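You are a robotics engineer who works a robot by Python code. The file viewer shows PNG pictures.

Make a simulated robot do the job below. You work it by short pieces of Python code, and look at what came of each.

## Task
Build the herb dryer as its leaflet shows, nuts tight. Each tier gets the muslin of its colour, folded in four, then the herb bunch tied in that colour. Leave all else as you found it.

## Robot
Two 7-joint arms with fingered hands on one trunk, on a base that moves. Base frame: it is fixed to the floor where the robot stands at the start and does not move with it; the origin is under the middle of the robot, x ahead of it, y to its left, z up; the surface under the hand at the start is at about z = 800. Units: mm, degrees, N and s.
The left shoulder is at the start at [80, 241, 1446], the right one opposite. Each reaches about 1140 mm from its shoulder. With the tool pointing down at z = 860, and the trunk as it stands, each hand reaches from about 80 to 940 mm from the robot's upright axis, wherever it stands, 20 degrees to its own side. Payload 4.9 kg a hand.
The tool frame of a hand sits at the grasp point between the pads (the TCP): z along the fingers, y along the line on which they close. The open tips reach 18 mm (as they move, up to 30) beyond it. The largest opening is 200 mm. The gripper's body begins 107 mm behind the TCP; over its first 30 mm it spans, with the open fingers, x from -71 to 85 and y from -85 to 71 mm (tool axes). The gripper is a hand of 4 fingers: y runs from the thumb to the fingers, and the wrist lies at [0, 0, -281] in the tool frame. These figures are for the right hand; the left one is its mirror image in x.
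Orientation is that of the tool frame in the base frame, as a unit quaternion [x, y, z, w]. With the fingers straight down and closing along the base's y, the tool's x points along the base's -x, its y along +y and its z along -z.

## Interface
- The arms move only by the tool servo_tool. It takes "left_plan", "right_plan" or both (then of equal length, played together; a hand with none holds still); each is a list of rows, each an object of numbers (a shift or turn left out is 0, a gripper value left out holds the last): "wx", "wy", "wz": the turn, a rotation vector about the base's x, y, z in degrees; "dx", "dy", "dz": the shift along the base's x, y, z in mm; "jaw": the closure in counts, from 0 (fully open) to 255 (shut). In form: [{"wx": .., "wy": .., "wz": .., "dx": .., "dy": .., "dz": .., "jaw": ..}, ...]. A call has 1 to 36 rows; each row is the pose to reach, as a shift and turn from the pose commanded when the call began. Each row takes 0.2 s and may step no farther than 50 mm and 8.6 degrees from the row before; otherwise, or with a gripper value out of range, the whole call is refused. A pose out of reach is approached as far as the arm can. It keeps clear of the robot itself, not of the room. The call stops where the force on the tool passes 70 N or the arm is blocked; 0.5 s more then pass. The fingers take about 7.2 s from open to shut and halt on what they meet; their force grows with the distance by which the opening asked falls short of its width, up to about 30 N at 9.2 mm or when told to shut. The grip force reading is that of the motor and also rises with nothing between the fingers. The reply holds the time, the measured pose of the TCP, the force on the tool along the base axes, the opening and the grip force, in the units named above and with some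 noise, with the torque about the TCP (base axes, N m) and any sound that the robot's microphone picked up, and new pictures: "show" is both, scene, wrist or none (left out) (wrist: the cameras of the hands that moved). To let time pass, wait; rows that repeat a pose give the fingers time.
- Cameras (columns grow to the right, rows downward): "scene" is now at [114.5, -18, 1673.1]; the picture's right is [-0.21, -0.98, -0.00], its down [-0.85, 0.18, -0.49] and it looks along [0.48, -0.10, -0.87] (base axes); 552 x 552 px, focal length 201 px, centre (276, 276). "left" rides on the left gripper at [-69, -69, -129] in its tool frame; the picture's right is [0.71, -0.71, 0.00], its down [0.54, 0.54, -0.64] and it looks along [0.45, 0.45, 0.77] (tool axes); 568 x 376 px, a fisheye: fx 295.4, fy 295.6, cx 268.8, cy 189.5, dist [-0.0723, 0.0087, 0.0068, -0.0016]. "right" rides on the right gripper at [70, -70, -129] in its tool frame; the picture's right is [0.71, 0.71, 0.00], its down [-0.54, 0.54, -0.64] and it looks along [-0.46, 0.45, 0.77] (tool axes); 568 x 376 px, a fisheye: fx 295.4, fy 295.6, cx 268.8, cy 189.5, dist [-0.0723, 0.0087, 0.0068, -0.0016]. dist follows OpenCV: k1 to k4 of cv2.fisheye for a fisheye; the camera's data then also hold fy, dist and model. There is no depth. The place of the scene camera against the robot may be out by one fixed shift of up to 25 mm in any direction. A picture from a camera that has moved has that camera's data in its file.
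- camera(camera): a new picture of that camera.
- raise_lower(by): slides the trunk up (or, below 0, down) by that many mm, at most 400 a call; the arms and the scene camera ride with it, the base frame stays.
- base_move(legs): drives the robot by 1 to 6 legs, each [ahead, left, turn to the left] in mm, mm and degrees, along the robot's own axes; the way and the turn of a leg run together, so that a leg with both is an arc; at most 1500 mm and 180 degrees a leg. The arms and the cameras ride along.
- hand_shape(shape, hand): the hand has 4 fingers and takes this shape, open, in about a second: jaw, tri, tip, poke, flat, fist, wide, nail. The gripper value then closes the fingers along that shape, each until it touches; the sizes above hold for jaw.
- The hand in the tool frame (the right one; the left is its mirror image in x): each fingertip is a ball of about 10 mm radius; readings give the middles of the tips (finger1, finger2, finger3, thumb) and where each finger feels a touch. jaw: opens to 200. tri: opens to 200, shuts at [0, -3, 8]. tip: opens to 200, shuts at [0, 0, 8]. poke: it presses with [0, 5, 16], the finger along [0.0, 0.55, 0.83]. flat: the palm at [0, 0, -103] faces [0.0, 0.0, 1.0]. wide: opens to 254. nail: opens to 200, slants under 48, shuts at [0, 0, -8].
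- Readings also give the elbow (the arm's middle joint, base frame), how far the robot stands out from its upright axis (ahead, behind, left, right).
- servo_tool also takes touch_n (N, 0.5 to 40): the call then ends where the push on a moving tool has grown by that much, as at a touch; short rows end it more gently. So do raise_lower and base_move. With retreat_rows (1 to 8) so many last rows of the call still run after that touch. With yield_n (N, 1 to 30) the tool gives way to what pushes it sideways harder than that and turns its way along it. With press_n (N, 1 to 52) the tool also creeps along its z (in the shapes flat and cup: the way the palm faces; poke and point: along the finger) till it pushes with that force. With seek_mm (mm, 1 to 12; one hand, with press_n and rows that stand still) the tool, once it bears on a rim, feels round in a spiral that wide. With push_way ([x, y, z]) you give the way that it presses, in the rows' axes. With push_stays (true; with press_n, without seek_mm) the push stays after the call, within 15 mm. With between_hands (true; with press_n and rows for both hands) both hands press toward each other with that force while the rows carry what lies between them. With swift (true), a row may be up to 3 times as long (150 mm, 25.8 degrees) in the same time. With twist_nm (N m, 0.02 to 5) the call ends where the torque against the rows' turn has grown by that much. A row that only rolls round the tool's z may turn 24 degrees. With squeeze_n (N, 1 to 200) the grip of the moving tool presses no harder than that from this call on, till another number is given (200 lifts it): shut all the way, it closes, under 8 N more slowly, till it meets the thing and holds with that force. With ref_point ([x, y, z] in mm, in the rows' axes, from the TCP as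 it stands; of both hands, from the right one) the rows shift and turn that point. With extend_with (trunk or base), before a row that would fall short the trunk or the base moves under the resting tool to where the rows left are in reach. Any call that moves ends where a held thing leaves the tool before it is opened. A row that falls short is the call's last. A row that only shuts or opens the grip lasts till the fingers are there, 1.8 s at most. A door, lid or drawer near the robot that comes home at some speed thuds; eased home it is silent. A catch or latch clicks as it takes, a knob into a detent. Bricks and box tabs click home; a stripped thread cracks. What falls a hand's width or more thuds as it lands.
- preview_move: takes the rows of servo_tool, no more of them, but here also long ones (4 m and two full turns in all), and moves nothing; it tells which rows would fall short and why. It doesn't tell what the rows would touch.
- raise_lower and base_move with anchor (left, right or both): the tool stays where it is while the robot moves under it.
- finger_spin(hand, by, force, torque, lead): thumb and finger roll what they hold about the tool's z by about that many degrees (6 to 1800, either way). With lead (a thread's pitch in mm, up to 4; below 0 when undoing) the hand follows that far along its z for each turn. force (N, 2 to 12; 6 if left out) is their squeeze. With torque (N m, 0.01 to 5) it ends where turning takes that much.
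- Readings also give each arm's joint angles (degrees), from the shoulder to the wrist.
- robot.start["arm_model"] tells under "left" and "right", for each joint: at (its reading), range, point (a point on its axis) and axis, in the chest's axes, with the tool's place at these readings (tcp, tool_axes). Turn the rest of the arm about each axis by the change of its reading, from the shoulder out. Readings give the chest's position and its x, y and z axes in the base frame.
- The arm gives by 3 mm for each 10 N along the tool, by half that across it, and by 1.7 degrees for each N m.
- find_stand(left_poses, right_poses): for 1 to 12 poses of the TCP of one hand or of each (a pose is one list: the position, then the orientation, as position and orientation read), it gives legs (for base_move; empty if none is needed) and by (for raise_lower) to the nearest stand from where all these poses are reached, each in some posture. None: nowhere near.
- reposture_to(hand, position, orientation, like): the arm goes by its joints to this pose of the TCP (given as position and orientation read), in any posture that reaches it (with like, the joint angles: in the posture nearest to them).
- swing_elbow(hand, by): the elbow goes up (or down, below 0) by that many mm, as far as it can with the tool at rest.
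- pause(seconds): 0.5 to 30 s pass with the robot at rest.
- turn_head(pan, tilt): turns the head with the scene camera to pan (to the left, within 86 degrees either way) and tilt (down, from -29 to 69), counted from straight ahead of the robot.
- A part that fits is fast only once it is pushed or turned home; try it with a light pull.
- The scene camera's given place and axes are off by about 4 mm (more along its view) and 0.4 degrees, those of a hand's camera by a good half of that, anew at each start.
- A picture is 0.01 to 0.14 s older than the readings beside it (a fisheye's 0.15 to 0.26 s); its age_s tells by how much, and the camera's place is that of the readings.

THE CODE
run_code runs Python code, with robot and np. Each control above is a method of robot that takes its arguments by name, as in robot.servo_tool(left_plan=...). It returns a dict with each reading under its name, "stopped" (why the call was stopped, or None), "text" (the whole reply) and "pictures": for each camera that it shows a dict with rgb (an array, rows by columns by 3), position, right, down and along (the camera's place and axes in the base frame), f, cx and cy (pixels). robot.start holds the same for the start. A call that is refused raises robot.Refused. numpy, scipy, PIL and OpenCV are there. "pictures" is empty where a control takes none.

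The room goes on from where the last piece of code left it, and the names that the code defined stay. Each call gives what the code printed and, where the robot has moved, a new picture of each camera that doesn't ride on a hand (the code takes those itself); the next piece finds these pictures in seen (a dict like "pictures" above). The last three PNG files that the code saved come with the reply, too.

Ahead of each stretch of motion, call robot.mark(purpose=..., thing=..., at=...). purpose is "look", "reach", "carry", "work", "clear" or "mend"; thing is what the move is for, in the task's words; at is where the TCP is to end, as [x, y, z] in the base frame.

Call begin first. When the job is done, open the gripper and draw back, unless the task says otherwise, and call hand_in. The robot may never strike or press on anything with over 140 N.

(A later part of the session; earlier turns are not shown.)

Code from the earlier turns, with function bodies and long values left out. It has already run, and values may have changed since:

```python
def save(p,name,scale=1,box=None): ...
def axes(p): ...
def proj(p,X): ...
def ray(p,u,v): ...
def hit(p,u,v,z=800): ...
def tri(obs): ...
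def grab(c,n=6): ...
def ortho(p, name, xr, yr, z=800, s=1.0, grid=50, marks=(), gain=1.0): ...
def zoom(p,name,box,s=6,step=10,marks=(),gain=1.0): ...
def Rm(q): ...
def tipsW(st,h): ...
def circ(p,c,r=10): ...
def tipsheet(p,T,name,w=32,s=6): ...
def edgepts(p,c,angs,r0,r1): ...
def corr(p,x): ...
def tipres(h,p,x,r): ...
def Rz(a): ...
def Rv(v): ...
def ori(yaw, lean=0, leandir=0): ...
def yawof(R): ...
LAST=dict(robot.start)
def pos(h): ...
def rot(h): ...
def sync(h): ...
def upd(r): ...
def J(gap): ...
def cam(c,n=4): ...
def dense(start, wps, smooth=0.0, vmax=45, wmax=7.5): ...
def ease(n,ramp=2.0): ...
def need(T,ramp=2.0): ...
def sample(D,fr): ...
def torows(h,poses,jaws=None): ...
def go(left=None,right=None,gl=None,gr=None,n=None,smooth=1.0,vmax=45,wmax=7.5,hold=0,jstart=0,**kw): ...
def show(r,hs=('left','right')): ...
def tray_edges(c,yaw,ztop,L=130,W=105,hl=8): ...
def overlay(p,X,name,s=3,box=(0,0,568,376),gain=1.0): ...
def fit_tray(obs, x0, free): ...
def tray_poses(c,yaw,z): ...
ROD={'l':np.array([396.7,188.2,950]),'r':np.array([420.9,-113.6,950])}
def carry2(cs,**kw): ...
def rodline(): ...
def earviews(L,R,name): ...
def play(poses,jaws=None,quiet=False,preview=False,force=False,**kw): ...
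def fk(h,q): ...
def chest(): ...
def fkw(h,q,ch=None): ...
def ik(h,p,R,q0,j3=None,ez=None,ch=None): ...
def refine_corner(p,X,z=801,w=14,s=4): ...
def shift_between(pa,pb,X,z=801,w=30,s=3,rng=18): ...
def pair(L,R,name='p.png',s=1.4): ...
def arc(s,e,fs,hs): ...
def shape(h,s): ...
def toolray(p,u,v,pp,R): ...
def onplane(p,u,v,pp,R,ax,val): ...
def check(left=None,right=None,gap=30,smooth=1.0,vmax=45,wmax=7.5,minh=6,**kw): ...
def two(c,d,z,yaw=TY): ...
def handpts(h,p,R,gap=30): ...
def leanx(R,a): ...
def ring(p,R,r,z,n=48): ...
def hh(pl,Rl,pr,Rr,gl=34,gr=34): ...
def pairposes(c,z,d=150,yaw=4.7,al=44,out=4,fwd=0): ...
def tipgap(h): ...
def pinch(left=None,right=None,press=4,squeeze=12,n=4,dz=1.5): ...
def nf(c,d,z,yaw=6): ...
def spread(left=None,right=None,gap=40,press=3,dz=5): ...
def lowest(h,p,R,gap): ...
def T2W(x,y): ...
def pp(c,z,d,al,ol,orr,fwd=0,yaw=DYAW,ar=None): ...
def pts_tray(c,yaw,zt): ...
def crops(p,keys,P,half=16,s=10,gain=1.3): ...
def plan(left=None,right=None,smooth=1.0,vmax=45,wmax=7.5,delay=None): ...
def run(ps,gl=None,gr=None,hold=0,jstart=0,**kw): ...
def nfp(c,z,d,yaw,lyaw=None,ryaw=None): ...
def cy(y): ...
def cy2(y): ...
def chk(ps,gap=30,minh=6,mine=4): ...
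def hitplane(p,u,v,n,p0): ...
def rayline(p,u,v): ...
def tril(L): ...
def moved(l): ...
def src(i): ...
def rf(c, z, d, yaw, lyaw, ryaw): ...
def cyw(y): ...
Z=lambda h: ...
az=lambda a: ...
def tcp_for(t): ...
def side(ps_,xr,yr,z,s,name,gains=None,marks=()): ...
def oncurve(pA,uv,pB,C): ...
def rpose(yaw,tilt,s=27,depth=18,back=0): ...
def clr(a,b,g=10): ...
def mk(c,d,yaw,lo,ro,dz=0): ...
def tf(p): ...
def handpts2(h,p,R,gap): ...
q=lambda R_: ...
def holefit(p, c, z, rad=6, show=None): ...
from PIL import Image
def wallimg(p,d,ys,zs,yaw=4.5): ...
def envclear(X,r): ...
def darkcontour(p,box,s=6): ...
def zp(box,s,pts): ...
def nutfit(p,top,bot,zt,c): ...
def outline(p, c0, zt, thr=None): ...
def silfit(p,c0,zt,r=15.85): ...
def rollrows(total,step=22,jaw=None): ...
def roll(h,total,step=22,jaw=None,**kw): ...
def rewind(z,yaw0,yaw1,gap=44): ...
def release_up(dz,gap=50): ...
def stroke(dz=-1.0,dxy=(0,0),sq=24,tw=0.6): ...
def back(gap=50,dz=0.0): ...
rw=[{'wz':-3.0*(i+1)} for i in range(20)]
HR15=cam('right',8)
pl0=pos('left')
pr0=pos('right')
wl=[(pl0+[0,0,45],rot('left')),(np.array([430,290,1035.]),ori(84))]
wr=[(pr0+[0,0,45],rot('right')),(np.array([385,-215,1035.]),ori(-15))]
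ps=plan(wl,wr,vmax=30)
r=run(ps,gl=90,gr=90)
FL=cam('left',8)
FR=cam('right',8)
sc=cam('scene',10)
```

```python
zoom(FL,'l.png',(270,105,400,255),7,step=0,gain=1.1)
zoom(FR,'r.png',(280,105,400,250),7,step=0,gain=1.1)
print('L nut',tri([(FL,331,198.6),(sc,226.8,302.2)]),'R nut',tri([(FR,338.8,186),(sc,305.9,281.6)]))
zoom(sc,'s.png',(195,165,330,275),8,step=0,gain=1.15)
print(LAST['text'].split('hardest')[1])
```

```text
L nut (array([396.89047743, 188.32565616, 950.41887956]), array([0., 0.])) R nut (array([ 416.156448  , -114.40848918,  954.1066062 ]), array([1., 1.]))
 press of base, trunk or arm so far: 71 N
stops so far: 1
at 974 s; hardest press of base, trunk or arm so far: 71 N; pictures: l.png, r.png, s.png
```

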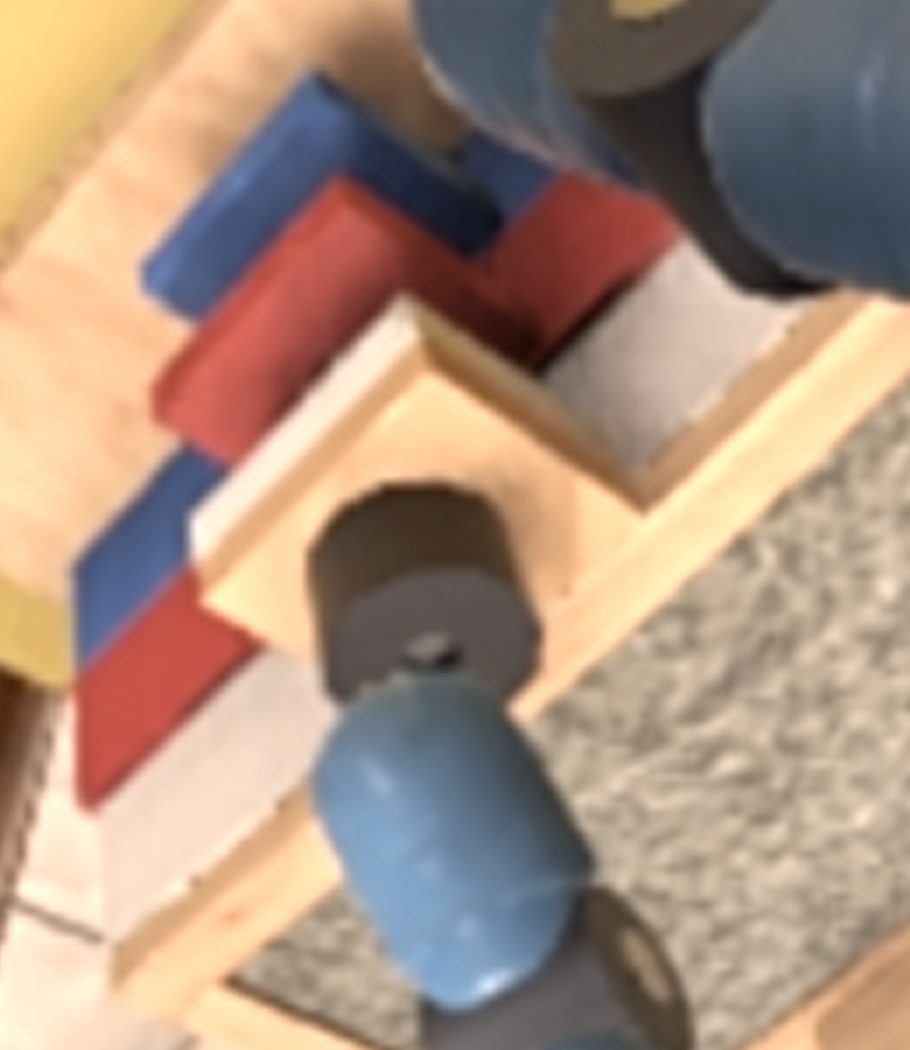

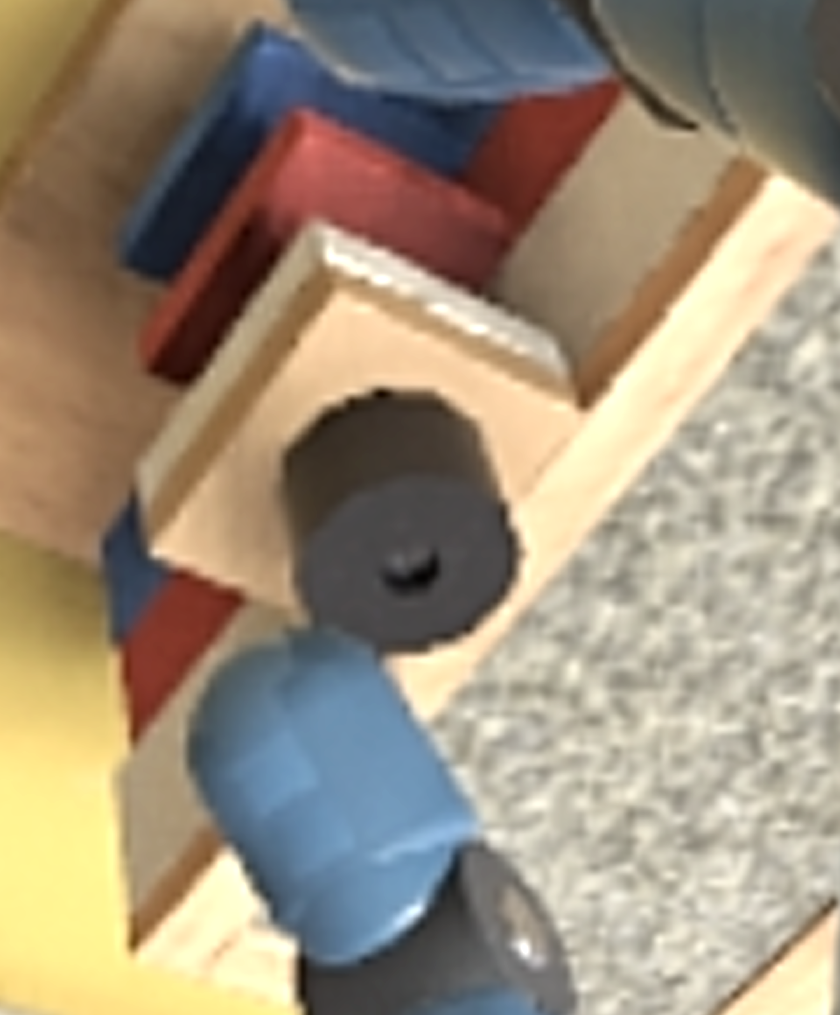

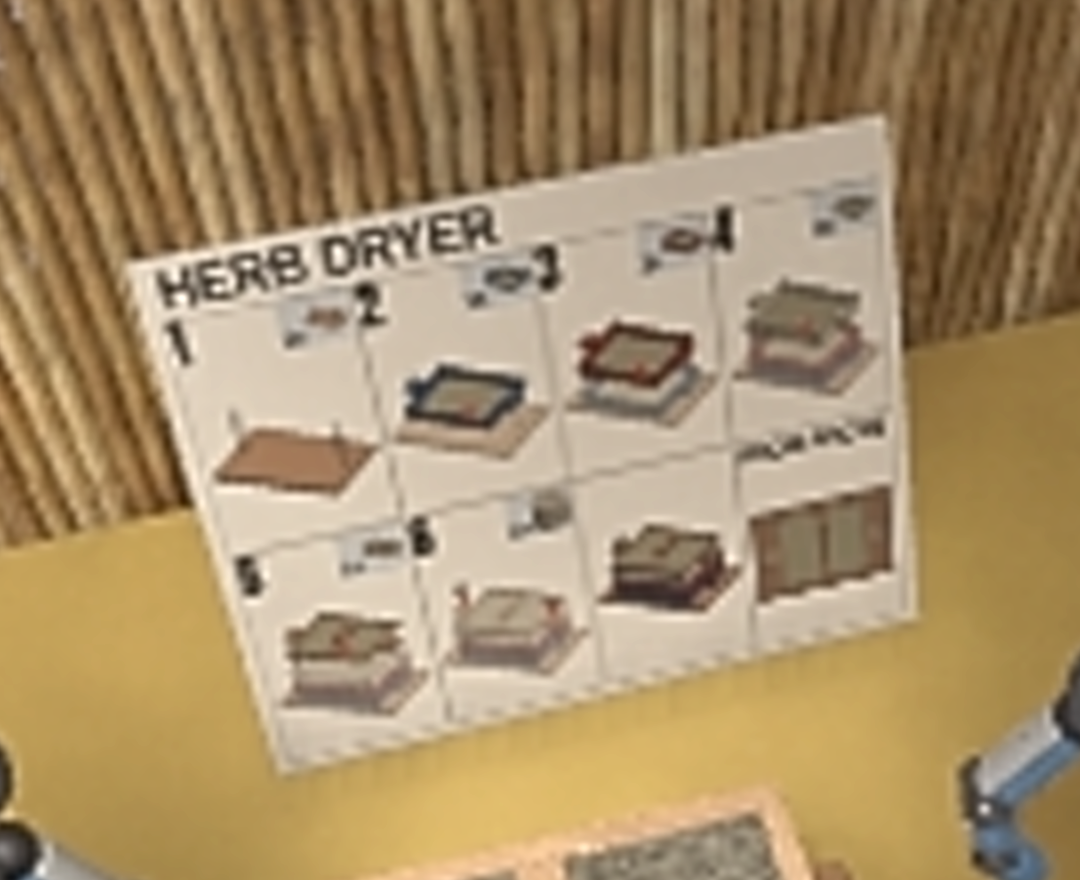

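Request:
hand_in()

```text
Handed in.
```

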